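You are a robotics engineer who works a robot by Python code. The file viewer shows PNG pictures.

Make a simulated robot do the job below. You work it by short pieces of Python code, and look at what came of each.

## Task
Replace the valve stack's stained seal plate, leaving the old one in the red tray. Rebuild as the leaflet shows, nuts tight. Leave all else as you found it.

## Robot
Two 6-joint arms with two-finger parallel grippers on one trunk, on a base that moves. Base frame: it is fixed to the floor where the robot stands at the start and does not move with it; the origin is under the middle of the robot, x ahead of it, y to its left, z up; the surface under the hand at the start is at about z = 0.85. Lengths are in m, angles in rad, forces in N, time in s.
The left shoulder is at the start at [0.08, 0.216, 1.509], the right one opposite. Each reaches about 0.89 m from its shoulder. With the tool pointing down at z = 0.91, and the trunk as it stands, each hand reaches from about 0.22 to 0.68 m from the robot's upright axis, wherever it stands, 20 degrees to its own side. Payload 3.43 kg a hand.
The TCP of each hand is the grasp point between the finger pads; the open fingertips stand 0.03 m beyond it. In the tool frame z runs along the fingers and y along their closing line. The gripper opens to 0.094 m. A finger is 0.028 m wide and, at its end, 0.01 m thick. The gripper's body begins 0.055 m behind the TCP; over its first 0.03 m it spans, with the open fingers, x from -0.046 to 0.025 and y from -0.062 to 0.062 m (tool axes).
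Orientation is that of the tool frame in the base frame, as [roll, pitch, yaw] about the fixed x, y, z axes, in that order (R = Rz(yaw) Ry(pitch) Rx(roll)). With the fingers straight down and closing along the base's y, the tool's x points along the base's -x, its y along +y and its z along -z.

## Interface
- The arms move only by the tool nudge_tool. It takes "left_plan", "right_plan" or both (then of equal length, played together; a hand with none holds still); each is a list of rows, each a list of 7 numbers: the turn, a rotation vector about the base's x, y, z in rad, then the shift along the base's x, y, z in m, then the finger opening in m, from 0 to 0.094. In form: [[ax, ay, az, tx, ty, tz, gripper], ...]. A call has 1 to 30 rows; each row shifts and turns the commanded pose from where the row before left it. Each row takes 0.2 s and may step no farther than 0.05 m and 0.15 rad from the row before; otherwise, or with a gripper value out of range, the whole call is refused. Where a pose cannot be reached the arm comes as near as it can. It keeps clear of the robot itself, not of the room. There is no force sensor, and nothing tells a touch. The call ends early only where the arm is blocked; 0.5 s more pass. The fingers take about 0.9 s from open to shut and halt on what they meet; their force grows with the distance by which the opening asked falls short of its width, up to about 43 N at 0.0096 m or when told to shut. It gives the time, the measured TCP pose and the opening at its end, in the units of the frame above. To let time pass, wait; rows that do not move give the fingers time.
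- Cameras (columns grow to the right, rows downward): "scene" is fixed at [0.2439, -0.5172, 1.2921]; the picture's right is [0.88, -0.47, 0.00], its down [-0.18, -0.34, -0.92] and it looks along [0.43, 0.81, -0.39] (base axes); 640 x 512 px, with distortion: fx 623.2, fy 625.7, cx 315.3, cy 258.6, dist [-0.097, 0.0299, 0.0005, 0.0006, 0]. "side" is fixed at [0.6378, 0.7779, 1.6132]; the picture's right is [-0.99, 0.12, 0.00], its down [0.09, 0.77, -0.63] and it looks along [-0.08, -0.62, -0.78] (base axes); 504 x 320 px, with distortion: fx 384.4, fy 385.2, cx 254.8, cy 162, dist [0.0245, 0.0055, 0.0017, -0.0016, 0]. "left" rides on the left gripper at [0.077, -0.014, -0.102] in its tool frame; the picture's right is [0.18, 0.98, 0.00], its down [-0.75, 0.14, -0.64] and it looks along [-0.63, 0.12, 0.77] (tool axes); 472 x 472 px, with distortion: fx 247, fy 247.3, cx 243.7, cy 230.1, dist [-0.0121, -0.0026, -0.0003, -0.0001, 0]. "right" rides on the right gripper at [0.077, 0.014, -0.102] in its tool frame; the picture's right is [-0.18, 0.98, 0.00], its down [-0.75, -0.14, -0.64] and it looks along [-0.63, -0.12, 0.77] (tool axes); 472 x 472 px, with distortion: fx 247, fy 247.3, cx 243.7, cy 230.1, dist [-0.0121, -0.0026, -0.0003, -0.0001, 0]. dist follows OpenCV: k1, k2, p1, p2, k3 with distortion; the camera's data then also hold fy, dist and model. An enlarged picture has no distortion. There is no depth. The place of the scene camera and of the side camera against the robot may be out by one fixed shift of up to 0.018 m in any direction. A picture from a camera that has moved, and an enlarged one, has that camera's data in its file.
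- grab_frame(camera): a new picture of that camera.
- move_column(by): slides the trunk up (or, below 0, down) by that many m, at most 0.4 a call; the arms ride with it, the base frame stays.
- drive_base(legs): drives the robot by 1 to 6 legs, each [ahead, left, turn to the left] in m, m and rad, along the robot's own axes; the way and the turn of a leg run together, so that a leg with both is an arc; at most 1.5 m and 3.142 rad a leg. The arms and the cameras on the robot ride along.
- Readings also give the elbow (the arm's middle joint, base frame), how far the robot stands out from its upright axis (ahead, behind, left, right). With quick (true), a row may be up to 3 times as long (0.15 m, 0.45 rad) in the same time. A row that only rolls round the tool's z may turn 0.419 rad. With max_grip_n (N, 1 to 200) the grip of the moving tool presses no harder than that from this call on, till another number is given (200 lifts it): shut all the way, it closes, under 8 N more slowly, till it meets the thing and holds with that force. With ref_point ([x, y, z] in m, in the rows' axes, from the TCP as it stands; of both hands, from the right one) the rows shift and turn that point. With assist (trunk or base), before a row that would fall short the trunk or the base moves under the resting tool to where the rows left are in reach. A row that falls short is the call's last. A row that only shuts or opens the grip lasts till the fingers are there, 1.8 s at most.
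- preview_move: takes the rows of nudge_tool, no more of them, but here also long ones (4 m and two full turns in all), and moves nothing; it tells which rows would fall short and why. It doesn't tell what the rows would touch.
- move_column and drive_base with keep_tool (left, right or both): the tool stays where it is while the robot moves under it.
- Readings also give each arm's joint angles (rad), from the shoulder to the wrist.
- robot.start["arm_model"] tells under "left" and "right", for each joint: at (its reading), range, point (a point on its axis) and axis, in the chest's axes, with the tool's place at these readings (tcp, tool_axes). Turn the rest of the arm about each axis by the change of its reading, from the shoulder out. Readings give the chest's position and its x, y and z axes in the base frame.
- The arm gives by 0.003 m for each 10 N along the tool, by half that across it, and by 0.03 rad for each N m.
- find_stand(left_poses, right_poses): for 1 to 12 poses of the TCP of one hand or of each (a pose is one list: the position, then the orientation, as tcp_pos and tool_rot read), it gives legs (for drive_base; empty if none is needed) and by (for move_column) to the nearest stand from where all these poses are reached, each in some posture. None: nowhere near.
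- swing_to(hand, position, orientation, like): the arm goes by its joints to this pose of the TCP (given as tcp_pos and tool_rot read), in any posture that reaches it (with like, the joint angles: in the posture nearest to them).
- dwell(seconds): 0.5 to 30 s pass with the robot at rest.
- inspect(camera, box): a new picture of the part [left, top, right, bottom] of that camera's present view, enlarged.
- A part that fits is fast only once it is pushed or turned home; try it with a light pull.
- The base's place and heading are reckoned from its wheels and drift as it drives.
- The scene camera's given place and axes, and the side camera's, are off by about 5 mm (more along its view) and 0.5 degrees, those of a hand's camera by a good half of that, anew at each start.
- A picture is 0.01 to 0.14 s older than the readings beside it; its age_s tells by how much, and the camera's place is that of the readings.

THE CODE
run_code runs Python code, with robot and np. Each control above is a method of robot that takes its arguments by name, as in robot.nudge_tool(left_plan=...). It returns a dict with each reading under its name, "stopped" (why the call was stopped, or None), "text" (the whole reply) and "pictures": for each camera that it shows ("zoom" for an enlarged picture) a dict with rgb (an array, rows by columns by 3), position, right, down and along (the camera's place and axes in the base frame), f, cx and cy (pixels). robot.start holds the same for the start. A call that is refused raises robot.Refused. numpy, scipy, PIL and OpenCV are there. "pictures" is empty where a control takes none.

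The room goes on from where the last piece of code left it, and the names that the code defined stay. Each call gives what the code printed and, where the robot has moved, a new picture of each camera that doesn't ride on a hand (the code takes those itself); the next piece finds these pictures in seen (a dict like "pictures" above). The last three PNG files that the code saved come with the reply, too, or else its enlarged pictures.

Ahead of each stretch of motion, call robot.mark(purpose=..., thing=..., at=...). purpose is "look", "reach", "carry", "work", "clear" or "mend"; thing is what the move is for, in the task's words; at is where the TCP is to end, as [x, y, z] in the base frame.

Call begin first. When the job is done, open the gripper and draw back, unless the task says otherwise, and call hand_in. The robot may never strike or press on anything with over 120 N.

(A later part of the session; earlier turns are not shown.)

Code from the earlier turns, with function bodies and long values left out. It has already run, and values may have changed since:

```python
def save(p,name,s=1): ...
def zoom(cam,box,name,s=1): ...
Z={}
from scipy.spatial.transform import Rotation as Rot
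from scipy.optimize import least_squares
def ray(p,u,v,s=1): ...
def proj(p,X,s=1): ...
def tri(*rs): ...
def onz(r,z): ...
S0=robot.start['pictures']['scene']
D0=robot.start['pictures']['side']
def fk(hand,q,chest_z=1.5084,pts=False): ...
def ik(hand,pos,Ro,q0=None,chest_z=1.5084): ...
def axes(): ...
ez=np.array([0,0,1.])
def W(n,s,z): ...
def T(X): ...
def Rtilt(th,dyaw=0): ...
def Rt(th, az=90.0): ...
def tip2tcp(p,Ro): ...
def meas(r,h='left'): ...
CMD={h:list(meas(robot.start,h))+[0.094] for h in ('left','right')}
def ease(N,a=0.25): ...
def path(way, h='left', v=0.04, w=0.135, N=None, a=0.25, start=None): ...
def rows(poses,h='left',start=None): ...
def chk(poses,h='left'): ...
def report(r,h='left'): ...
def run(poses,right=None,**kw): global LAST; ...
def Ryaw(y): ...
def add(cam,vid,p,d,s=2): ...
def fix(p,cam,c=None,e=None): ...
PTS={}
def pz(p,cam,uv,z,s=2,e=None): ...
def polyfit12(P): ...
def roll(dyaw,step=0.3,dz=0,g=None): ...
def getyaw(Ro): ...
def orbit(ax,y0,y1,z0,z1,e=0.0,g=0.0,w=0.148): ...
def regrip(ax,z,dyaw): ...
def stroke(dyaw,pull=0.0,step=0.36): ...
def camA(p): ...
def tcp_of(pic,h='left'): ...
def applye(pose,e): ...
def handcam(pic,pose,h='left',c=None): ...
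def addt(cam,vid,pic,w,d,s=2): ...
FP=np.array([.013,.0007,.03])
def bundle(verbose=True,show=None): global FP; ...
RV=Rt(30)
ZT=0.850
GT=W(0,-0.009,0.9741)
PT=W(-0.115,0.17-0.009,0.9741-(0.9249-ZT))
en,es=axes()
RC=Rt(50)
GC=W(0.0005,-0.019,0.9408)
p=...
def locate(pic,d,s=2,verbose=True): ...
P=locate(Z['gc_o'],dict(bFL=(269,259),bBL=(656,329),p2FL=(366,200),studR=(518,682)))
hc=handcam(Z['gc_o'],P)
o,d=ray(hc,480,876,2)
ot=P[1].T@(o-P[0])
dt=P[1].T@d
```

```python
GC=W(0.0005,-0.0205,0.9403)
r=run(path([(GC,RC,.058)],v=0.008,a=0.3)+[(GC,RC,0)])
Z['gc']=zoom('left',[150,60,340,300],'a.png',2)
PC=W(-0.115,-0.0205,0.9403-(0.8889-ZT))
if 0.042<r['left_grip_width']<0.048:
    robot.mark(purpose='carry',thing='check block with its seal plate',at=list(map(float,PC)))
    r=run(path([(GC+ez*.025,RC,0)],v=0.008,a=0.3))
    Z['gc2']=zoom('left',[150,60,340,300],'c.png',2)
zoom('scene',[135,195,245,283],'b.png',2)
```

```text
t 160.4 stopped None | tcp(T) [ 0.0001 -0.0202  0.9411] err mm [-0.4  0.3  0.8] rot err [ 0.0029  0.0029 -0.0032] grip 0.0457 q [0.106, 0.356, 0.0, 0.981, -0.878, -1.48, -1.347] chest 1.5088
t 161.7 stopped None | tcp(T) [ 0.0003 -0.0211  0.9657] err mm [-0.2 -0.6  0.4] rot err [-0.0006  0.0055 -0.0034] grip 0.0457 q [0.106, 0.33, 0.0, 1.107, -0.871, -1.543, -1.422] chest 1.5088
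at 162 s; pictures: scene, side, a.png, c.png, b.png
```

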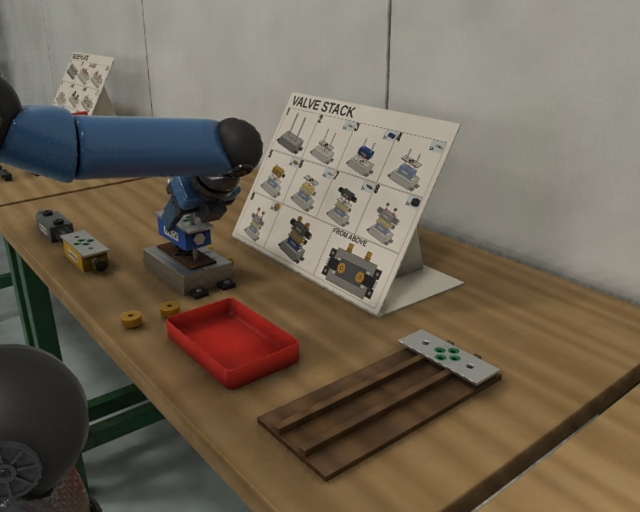

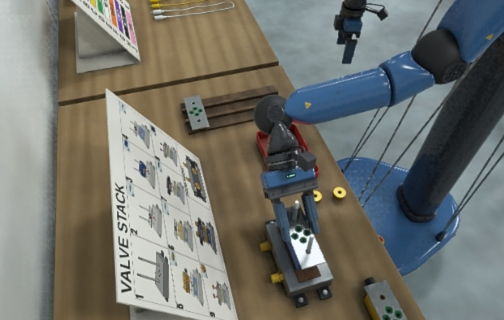

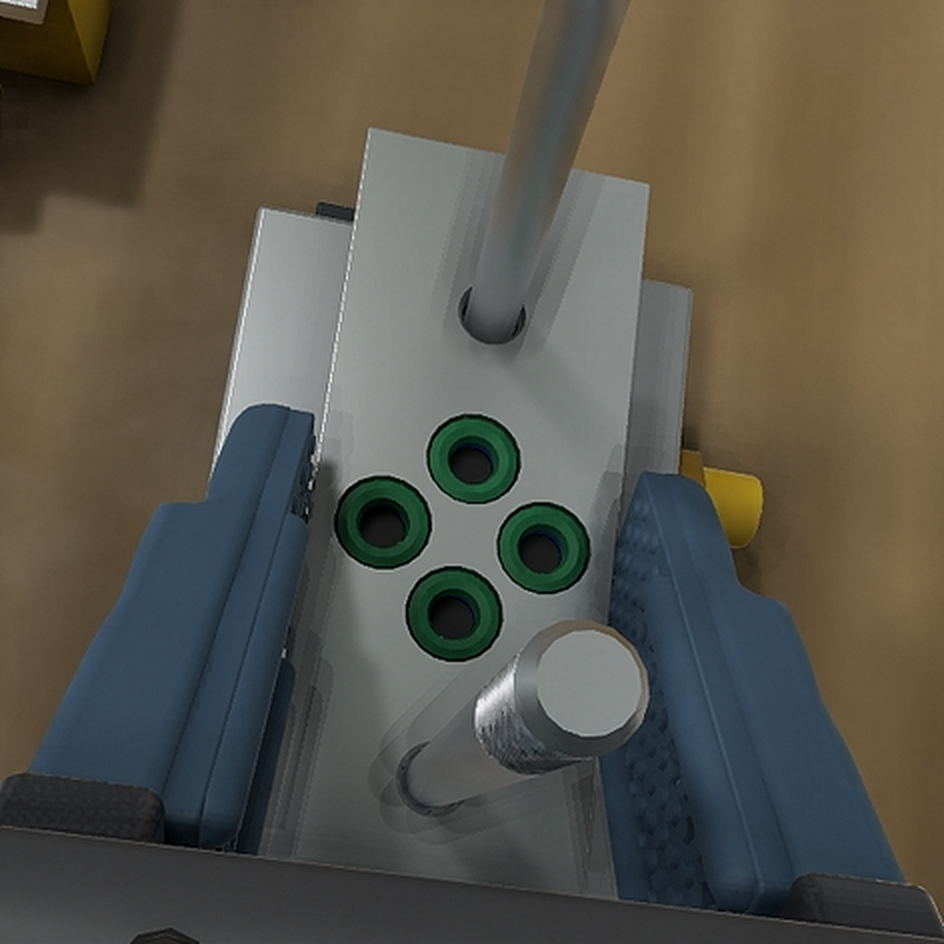

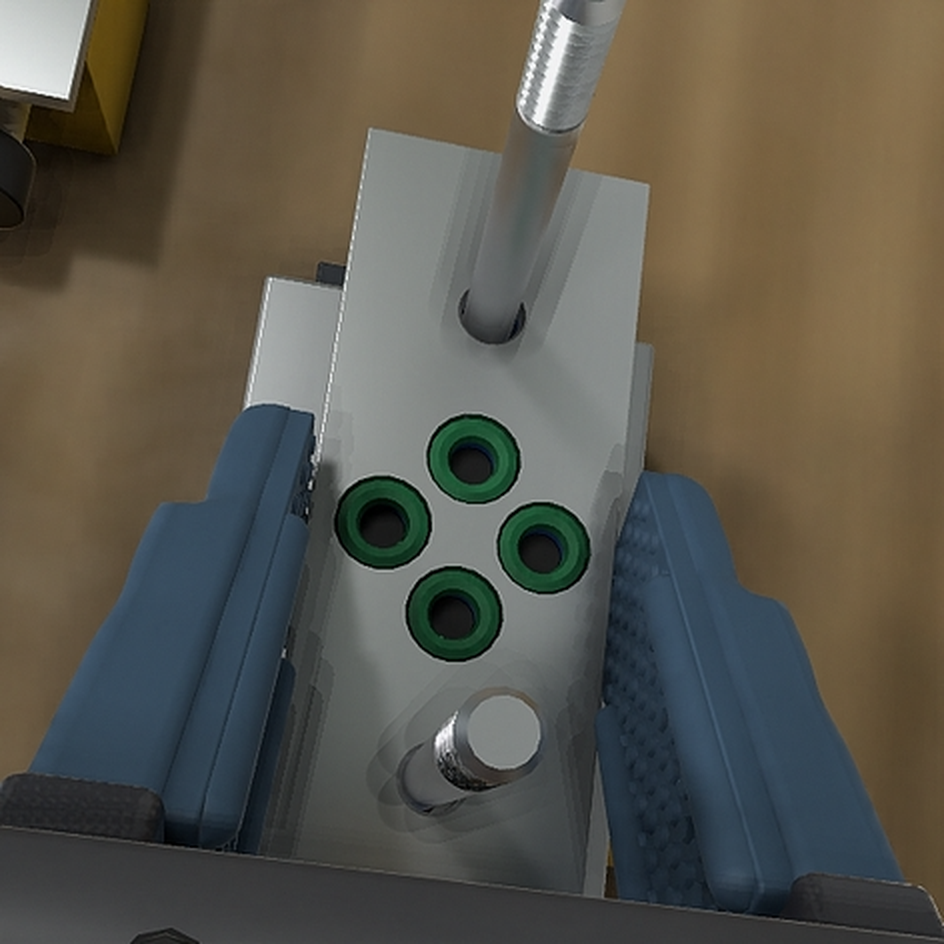

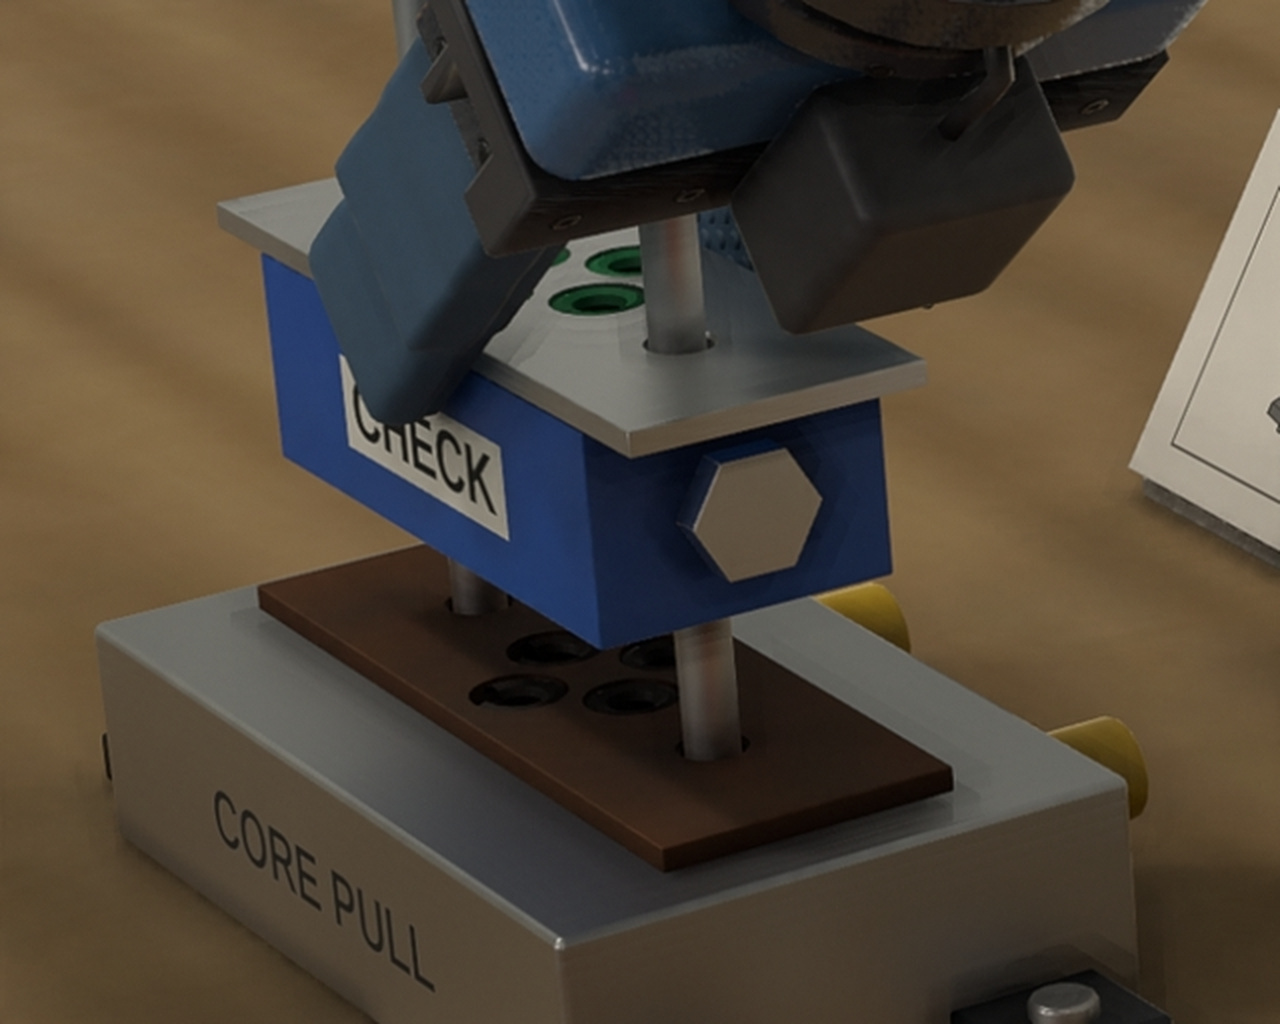

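```python
r=run(path([(GC+ez*.125,RC,0)],v=0.014,a=0.25))
Z['ref_c_sc']=zoom('scene',[135,150,235,230],'b.png',1);Z['ref_c_l']=zoom('left',[150,60,340,300],'c.png',2)
p=path([(GC+ez*.132,RC,0,2),(W(-0.07,-0.0205,1.062),RC,0),(W(-0.112,-0.0205,0.99),RC,0),(PC+ez*.03,RC,0),(PC-ez*.001,RC,0,3.5)],v=0.03,a=0.2)
chk(p);t=robot.preview_move(left_plan=rows(p))['text'];print(t)
if 'would fall short' not in t:
    r=run(p)
    Z['pc']=zoom('left',[150,60,340,300],'a.png',2)
```

```text
t 164.2 stopped None | tcp(T) [ 0.0004 -0.0202  1.065 ] err mm [-0.1  0.3 -0.3] rot err [-0.0004  0.0042 -0.0049] grip 0.0457 q [0.106, 0.3, 0.0, 1.463, -0.89, -1.752, -1.676] chest 1.5088
left 14 rows; worst 0.0 at 0 min [ 0.08 -0.02  0.    1.29 -0.9  -1.79 -1.71] max [ 0.11  0.3   0.    1.73 -0.87 -1.48 -1.31]
every row is in reach
t 167.4 stopped None | tcp(T) [-0.1142 -0.0208  0.9026] err mm [ 0.8 -0.3  2.2] rot err [ 0.0015  0.0046 -0.0009] grip 0.0457 q [0.08, 0.033, 0.0, 1.288, -0.874, -1.489, -1.318] chest 1.5089
at 167 s; pictures: scene, side, b.png, c.png, a.png
```

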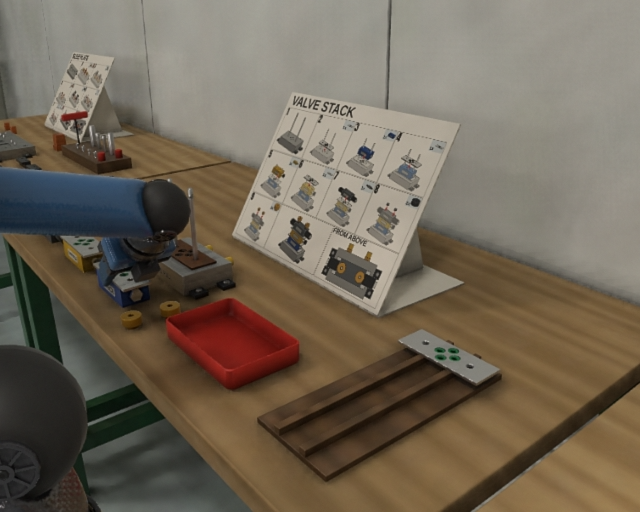

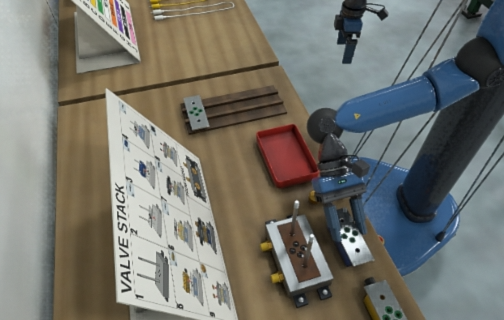

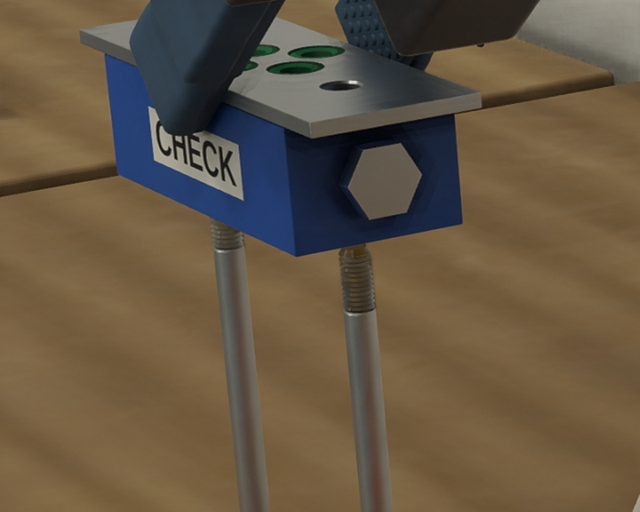

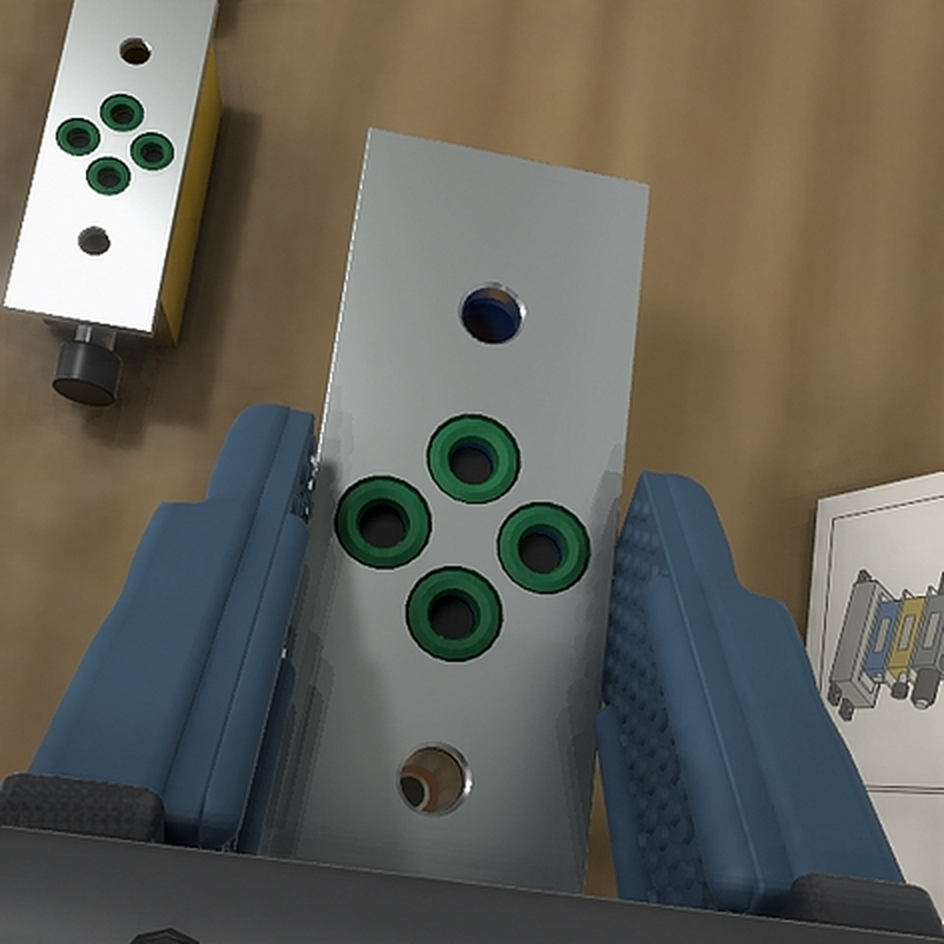

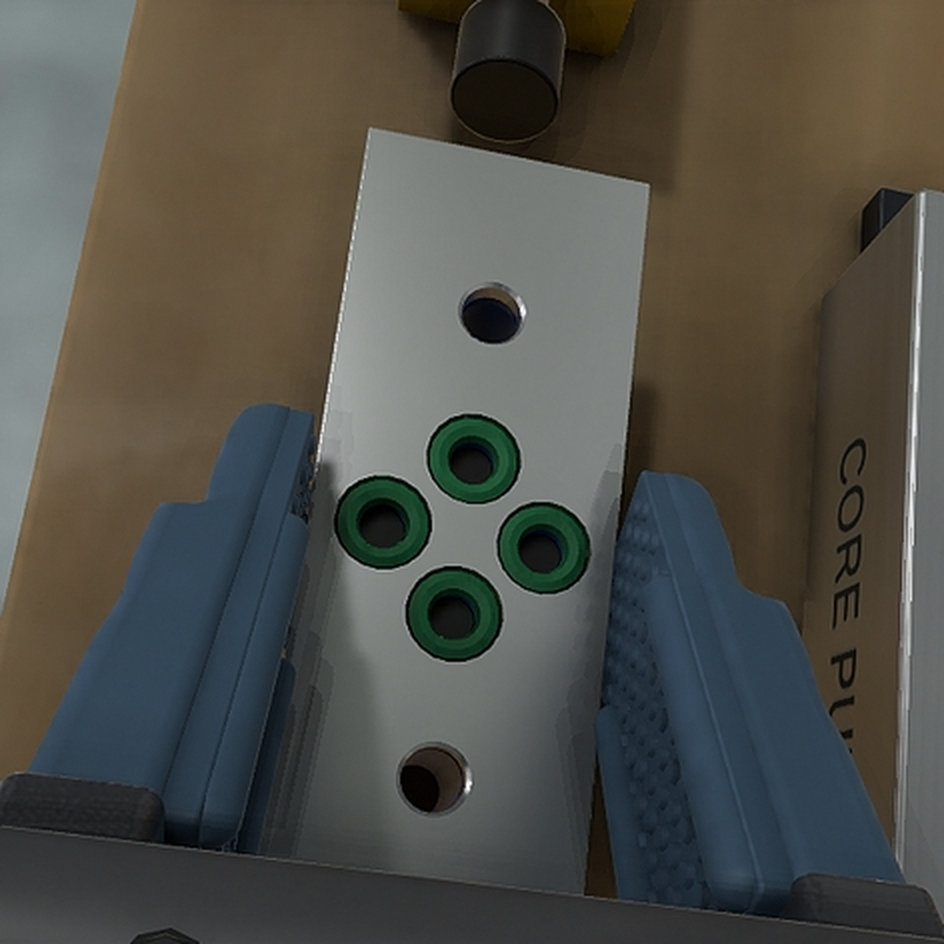

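```python
robot.mark(purpose='clear',thing='check block with its seal plate',at=list(map(float,PC+ez*.03-es*.03)))
r=run([(PC-ez*.001,RC,0.060)])
Z['pc_o']=zoom('left',[150,60,340,300],'c.png',2)
GP=W(0.0003,-0.0205,0.9135)
robot.mark(purpose='reach',thing='stained seal plate',at=list(map(float,GP)))
p=path([(W(-0.114,-0.045,0.935),RC,.062,1.3),(W(-0.065,-0.09,0.955),RC,.064),(W(-0.012,-0.088,0.955),RC,.064),(W(0.0003,-0.05,0.94),RC,.062,1.3),(W(0.0003,-0.024,0.921),RC,.060,2)],v=0.03,a=0.2)
chk(p)
for q in p: print(T(q[0]),end=' ')
r=run(p)
Z['gp_o']=zoom('left',[150,60,340,300],'a.png',2)
Z['gp_sc']=zoom('scene',[140,215,230,287],'b.png',2)
```

```text
t 168.2 stopped None | tcp(T) [-0.1139 -0.0198  0.9009] err mm [1.1 0.7 0.5] rot err [ 0.0015  0.0046 -0.0009] grip 0.0597 q [0.08, 0.033, 0.0, 1.283, -0.874, -1.487, -1.314] chest 1.5069
left 13 rows; worst 0.0 at 0 min [-0.07  0.01  0.    0.88 -0.88 -1.7  -1.36] max [ 0.1   0.38  0.    1.43 -0.84 -1.43 -1.28]
[-0.1153 -0.0227  0.9046] [-0.1157 -0.0296  0.9165] [-0.1145 -0.0421  0.9324] [-0.1054 -0.0604  0.9441] [-0.082  -0.0823  0.9529] [-0.0547 -0.0913  0.955 ] [-0.0211 -0.0911  0.955 ] [-0.0085 -0.0811  0.9534] [-0.0016 -0.0586  0.9443] [ 0.0014 -0.0426  0.9357] [ 0.0019 -0.0309  0.9276] [ 0.0009 -0.0255  0.9227] [ 0.0003 -0.024   0.921 ] t 171.3 stopped None | tcp(T) [-0.0001 -0.0225  0.9216] err mm [-0.4  1.5  0.6] rot err [ 0.0055  0.0053 -0.0019] grip 0.0608 q [0.098, 0.389, 0.0, 0.866, -0.885, -1.433, -1.278] chest 1.5069
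at 171 s; pictures: scene, side, c.png, a.png, b.png
```

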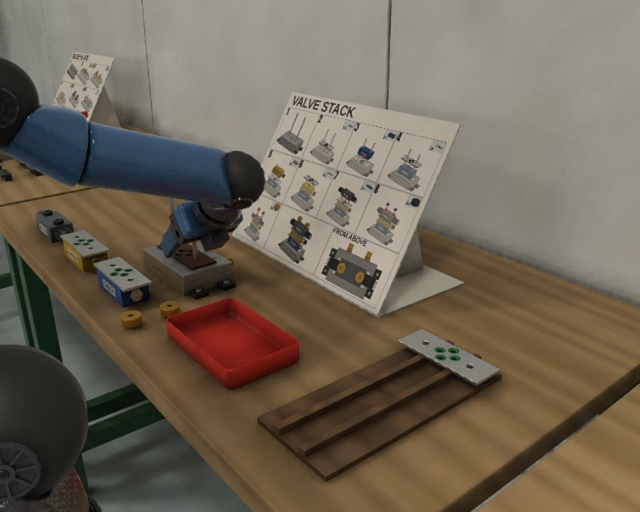

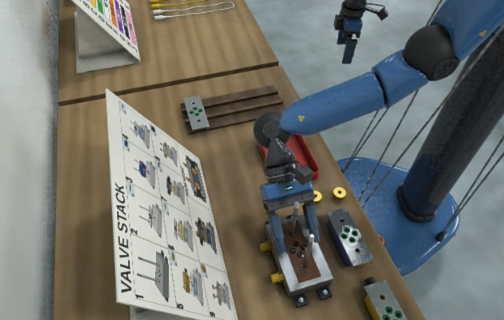

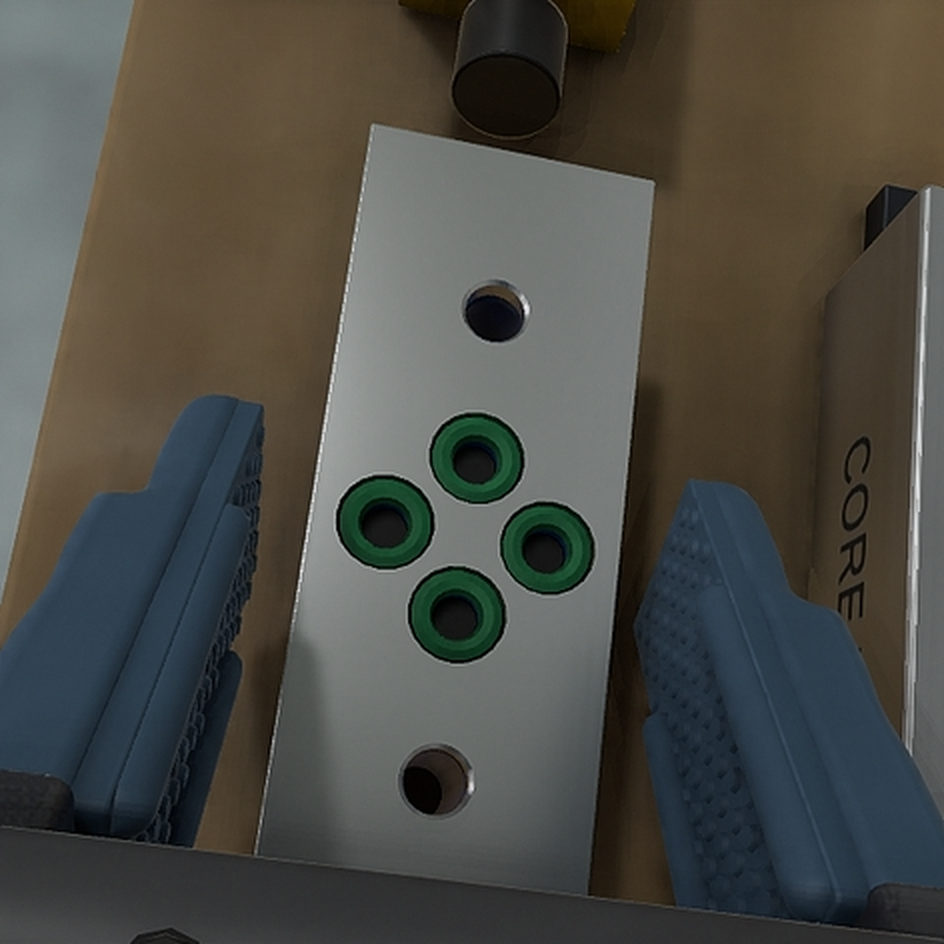

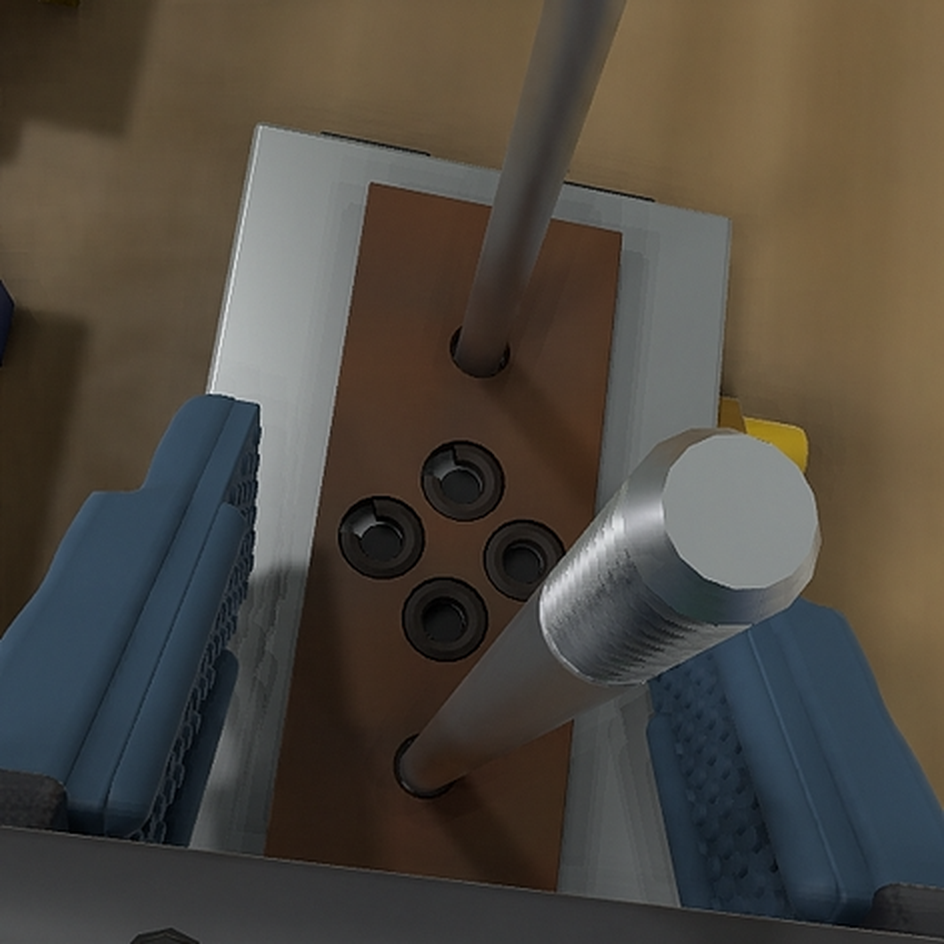

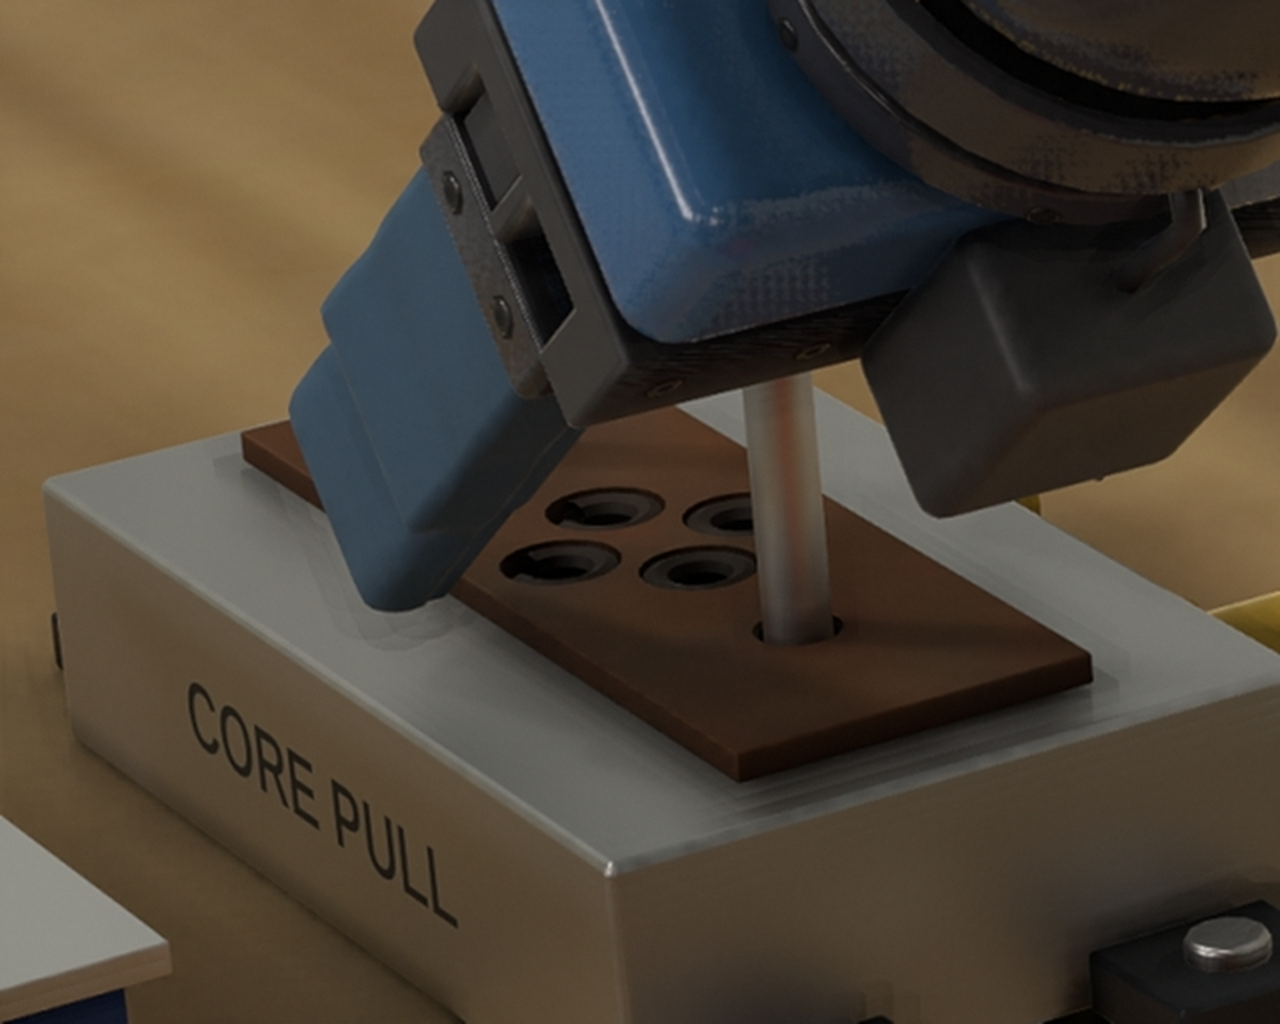

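```python
P=locate(Z['gp_o'],dict(bFL=(258,124),bBL=(731,217),p1FL=(370,183),p1BL=(622,233),studR=(740,510)))
cor=P[0]+P[1]@np.array([-FP[0],-(0.0304+FP[1]),FP[2]]);print('corner',T(cor),proj(fix(Z['gp_sc'],'scene'),cor,2))
GP=W(0.0003,-0.0212,0.9130)
r=run(path([(GP,RC,.054)],v=0.004,a=0.3)+[(GP,RC,0)])
Z['gp']=zoom('left',[150,60,340,300],'a.png',2)
Z['gp_sc2']=zoom('scene',[140,215,230,287],'b.png',2)
```

```text
true tcp [-0.0002 -0.0231  0.9214] vs cmd mm [-0.5  0.9  0.4] rot (n,s,z) mrad [ 5.   4.7 -1.3] res 1.9
corner [-0.0316 -0.0094  0.8924] [[442.7023 599.8219]]
t 173.5 stopped None | tcp(T) [ 0.0009 -0.0203  0.9154] err mm [0.6 0.9 2.4] rot err [ 0.0062  0.0015 -0.0035] grip 0.045 q [0.105, 0.401, 0.0, 0.822, -0.892, -1.403, -1.257] chest 1.5081
at 174 s; pictures: scene, side, a.png, b.png
```

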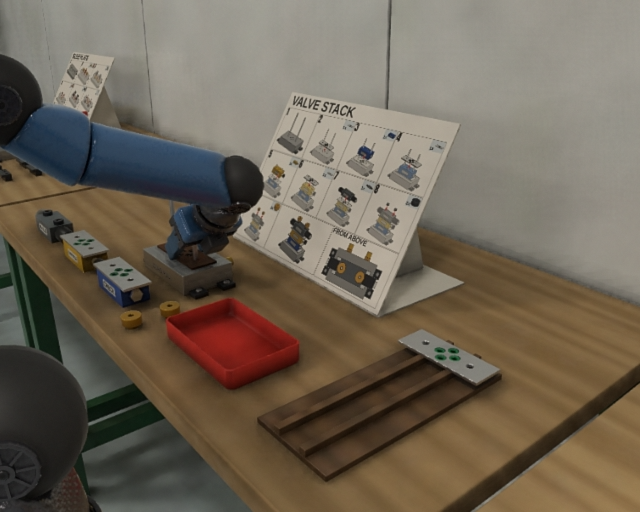

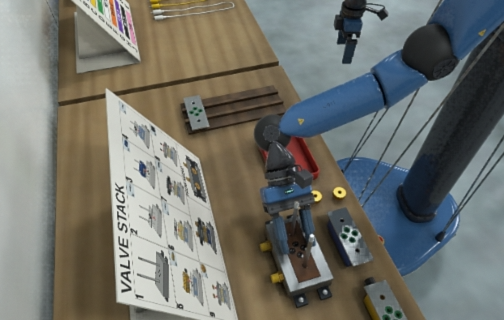

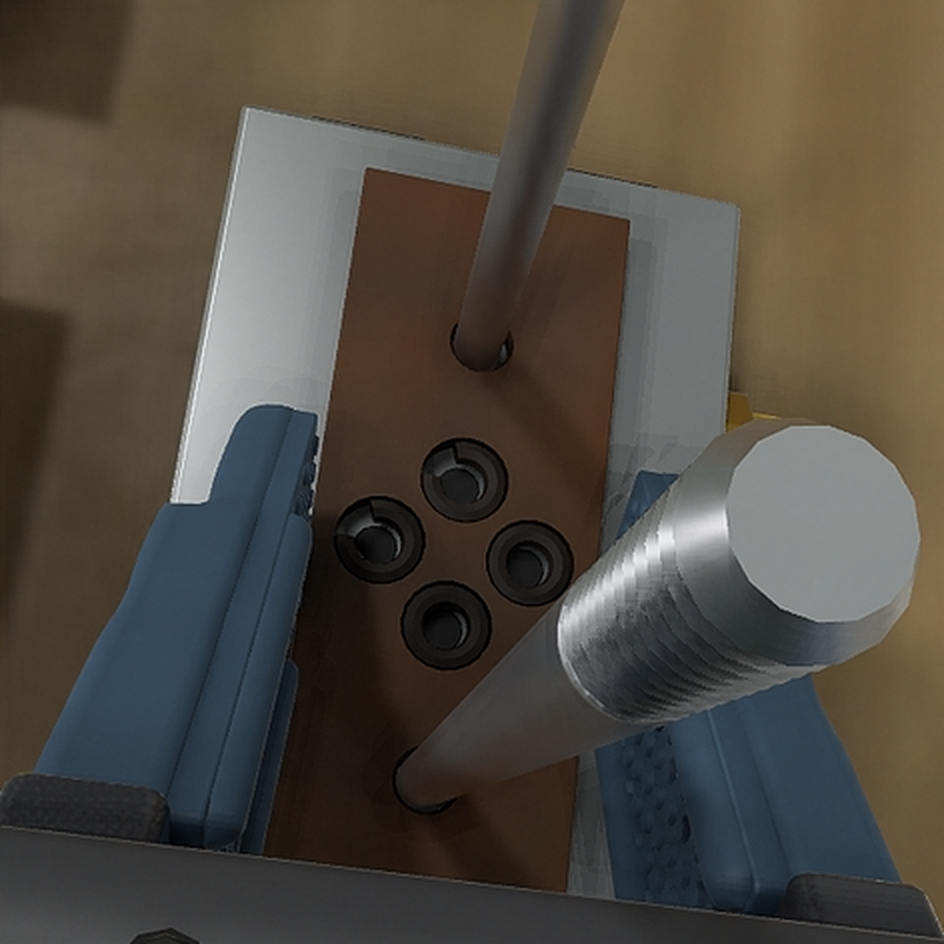

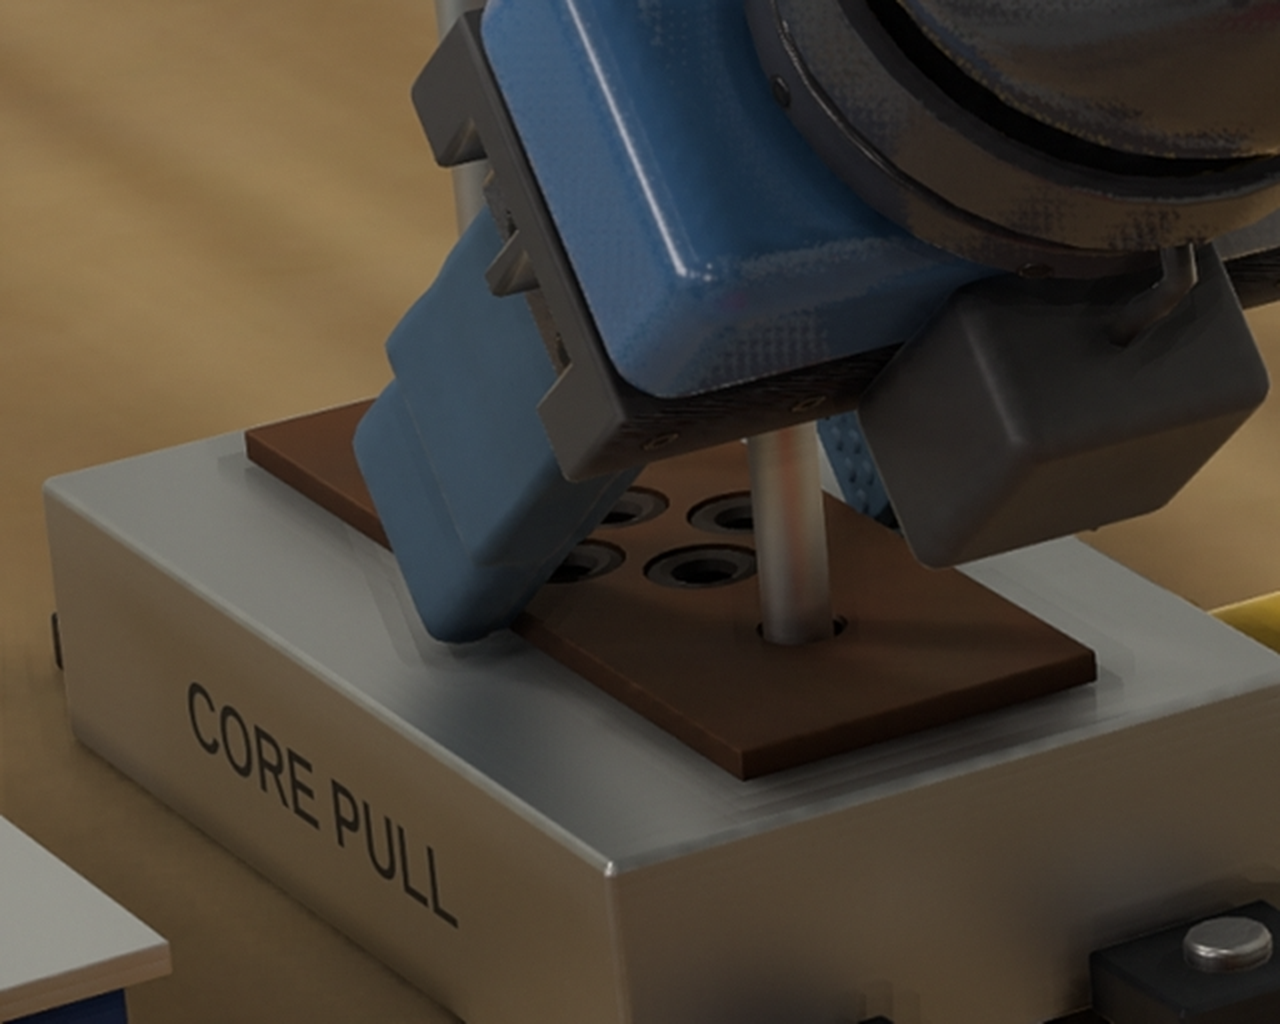

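```python
P=locate(Z['gp'],dict(bFL=(245,108),bBL=(740,206),studR=(823,522)))
Pgp=P
for nm,uv in {'trayFL':(166,320),'trayBL':(231,297),'trayBR':(301,342),'trayFR':(229,372)}.items(): print(nm,T(onz(ray(fix(S0,'scene'),*uv),0.875)))
for nm,uv in {'trayFL':(320,175),'trayBL':(276,189),'trayBR':(256,133),'trayFR':(297,124)}.items(): print(nm,T(onz(ray(fix(D0,'side'),*uv),0.875)))
robot.mark(purpose='carry',thing='stained seal plate',at=list(map(float,W(-0.068,-0.275,0.883))))
r=run(path([(W(0.0003,-0.0203,0.9145+.025),RC,0)],v=0.006,a=0.3))
Z['gp2']=zoom('left',[150,60,340,300],'a.png',2)
Z['gp_sc3']=zoom('scene',[140,205,230,277],'b.png',2)
Z['sd_tray']=zoom('side',[245,115,335,200],'c.png',2)
```

```text
true tcp [ 0.0005 -0.0202  0.9143] vs cmd mm [0.2 1.  1.3] rot (n,s,z) mrad [ 4.5  1.6 -3.8] res 1.7
trayFL [-0.1216 -0.1718  0.875 ]
trayBL [-0.0138 -0.1666  0.875 ]
trayBR [-0.0123 -0.335   0.875 ]
trayFR [-0.121  -0.3372  0.875 ]
trayFL [-0.1226 -0.1679  0.875 ]
trayBL [-0.0097 -0.1607  0.875 ]
trayBR [-0.0182 -0.3422  0.875 ]
trayFR [-0.1315 -0.3412  0.875 ]
t 175.3 stopped None | tcp(T) [ 0.0005 -0.0205  0.939 ] err mm [ 0.2 -0.2 -0.5] rot err [ 0.005   0.0026 -0.004 ] grip 0.045 q [0.106, 0.353, 0.0, 0.984, -0.878, -1.475, -1.347] chest 1.5081
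at 175 s; pictures: scene, side, a.png, b.png, c.png
```

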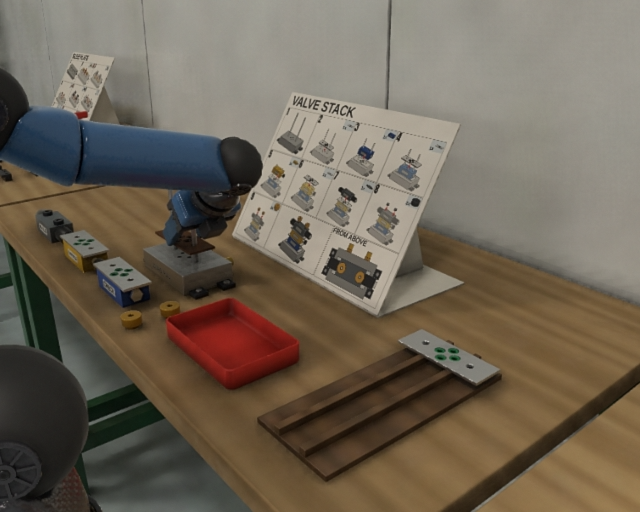

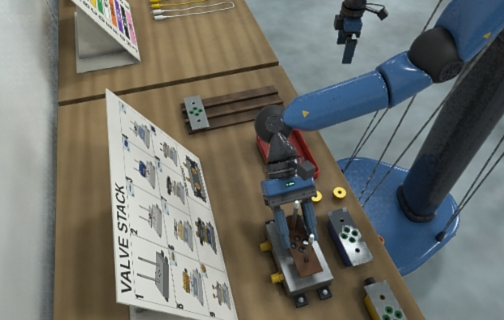

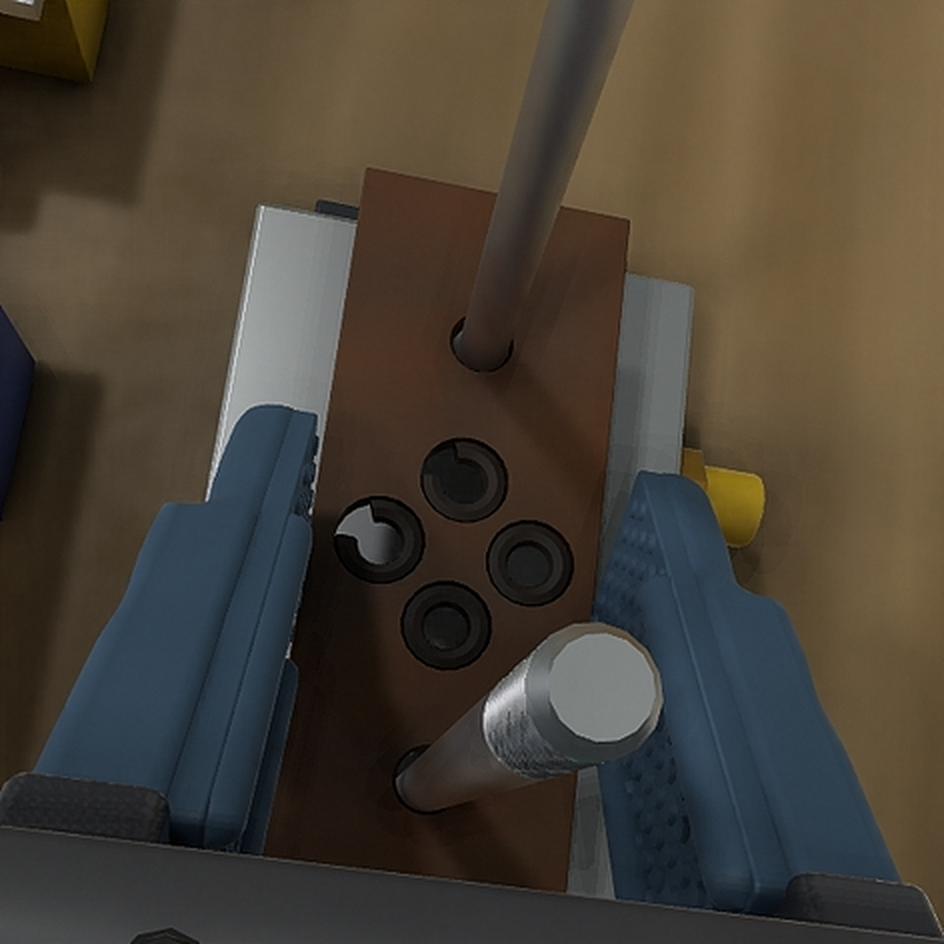

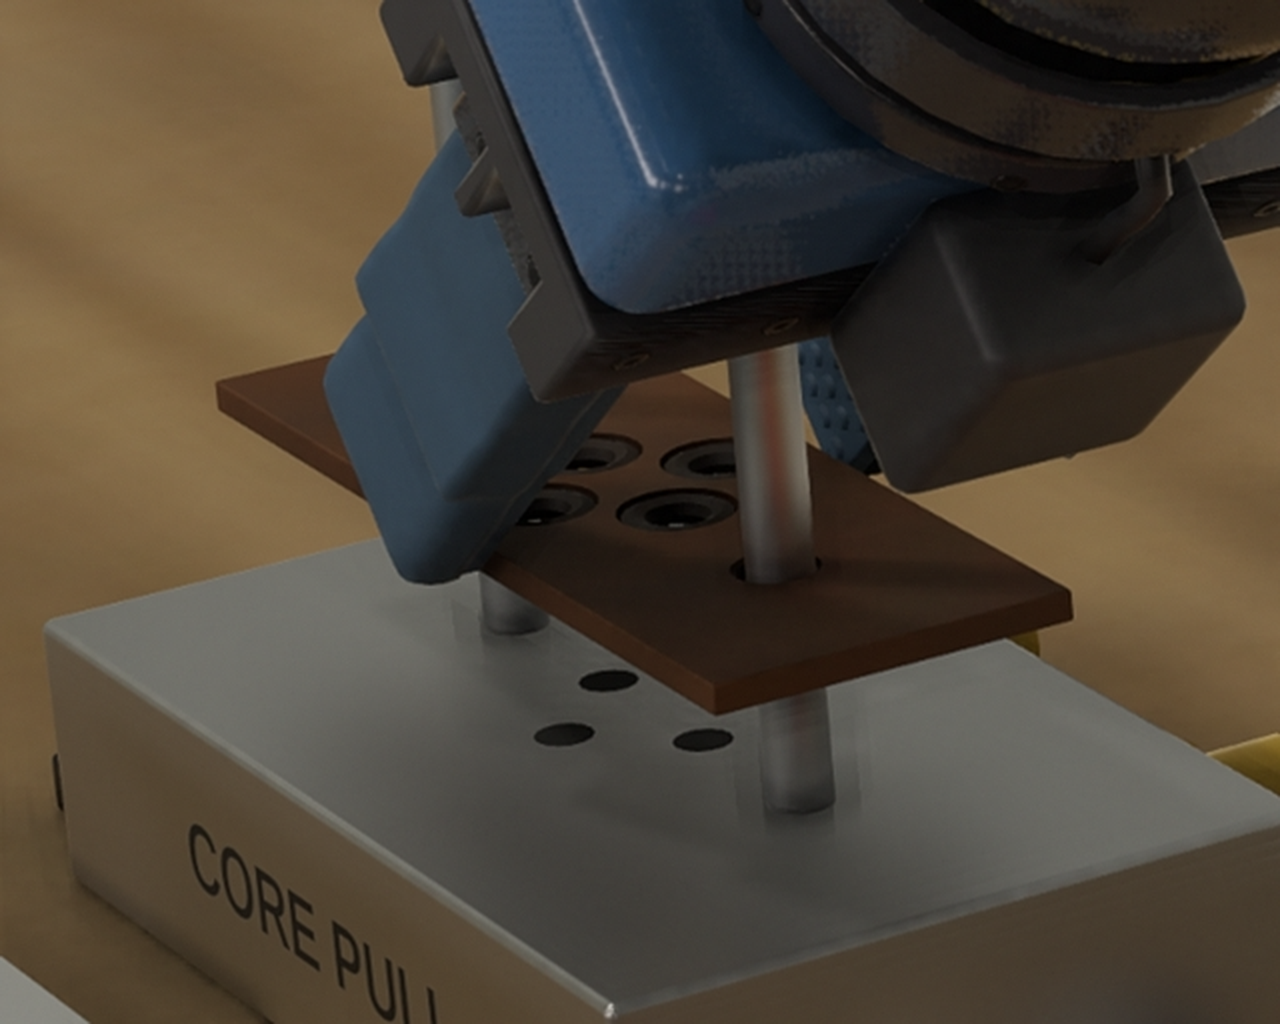

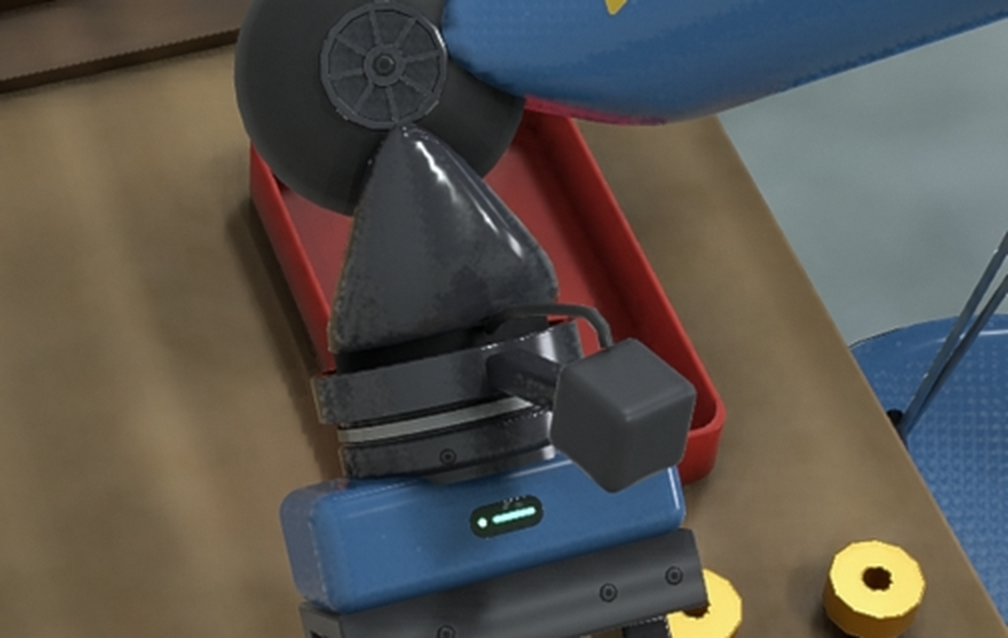

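```python
GP2=W(0.0006,-0.0203,0.9145)
r=run(path([(GP2+ez*.129,RC,0)],v=0.014,a=0.25))
Z['ref_p_sc']=zoom('scene',[135,150,235,230],'b.png',2);Z['ref_p_l']=zoom('left',[150,60,340,300],'a.png',2)
Z['base_sc']=zoom('scene',[135,220,241,300],'c.png',2)
for cz in [1.5084,1.47,1.43,1.39,1.36,1.33]:
    for nm,(n,s,z,th,az) in {'tray':(-.067,-.268,.883,50,90),'trayup':(-.067,-.268,.96,50,90),'new':(.113,-.45,.895,50,-90),'newup':(.113,-.45,.93,50,-90),'mid':(-.02,-.35,.95,0,180)}.items():
        q,e=ik('left',W(n,s,z),Rt(th,az),[.0,.4,0,1.2,0,-1.5,-1.5 if az==90 else (1.5 if az<0 else 0)],cz);print(cz,nm,q.round(2),e)
```

```text
t 177.7 stopped None | tcp(T) [-0.0013 -0.0188  1.0446] err mm [-1.9  1.5  1.1] rot err [ 0.005   0.0026 -0.002 ] grip 0.045 q [0.108, 0.293, 0.0, 1.407, -0.883, -1.705, -1.627] chest 1.5082
1.5084 tray [-0.44  0.67  0.    0.22 -0.67 -1.5  -0.68] 0.0048
1.5084 trayup [-0.44  0.41  0.    0.96 -0.71 -1.89 -0.99] 0.0
1.5084 new [-0.11  0.77  0.    0.22  1.03 -0.82  1.27] 0.0622
1.5084 newup [-0.1   0.81  0.    0.22  1.01 -0.9   1.3 ] 0.0445
1.5084 mid [-0.26  0.38  0.    1.22  0.   -1.59  0.44] 0.0
1.47 tray [-0.44  0.49  0.    0.71 -0.68 -1.75 -0.87] 0.0
1.47 trayup [-0.44  0.38  0.    1.13 -0.75 -1.99 -1.09] 0.0
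1.47 new [-0.1   0.82  0.    0.22  1.01 -0.9   1.3 ] 0.0429
1.47 newup [-0.09  0.86  0.    0.22  0.99 -0.98  1.33] 0.0267
1.47 mid [-0.26  0.37  0.    1.34  0.   -1.72  0.44] 0.0
1.43 tray [-0.44  0.41  0.    0.96 -0.71 -1.89 -1.  ] 0.0
1.43 trayup [-0.44  0.34  0.    1.29 -0.81 -2.01 -1.19] 0.0194
1.43 new [-0.09  0.86  0.    0.22  0.99 -0.99  1.34] 0.0244
1.43 newup [-0.08  0.91  0.    0.22  0.98 -1.07  1.37] 0.0097
1.43 mid [-0.26  0.38  0.    1.45  0.   -1.84  0.44] 0.0
1.39 tray [-0.44  0.38  0.    1.15 -0.75 -2.   -1.1 ] 0.0
1.39 trayup [-0.44  0.3   0.    1.45 -0.87 -2.01 -1.3 ] 0.0388
1.39 new [-0.08  0.92  0.    0.22  0.97 -1.08  1.38] 0.0077
1.39 newup [-0.07  0.82  0.    0.51  0.91 -1.23  1.55] 0.0
1.39 mid [-0.26  0.41  0.    1.54  0.   -1.95  0.44] 0.0
1.36 tray [-0.44  0.35  0.    1.26 -0.8  -2.01 -1.18] 0.0156
1.36 trayup [-0.45  0.29  0.    1.55 -0.93 -2.01 -1.38] 0.0514
1.36 new [-0.07  0.84  0.    0.46  0.92 -1.2   1.52] 0.0
1.36 newup [-0.07  0.77  0.    0.72  0.87 -1.32  1.67] 0.0
1.36 mid [-0.26  0.42  0.    1.61  0.   -2.01  0.44] 0.0057
1.33 tray [-0.44  0.32  0.    1.38 -0.84 -2.01 -1.25] 0.0309
1.33 trayup [-0.45  0.28  0.    1.64 -0.98 -2.01 -1.47] 0.0626
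1.33 new [-0.07  0.77  0.    0.69  0.88 -1.31  1.66] 0.0
1.33 newup [-0.07  0.75  0.    0.86  0.85 -1.4   1.76] 0.0
1.33 mid [-0.26  0.42  0.    1.67  0.   -2.01  0.44] 0.023
at 178 s; pictures: scene, side, b.png, a.png, c.png
```

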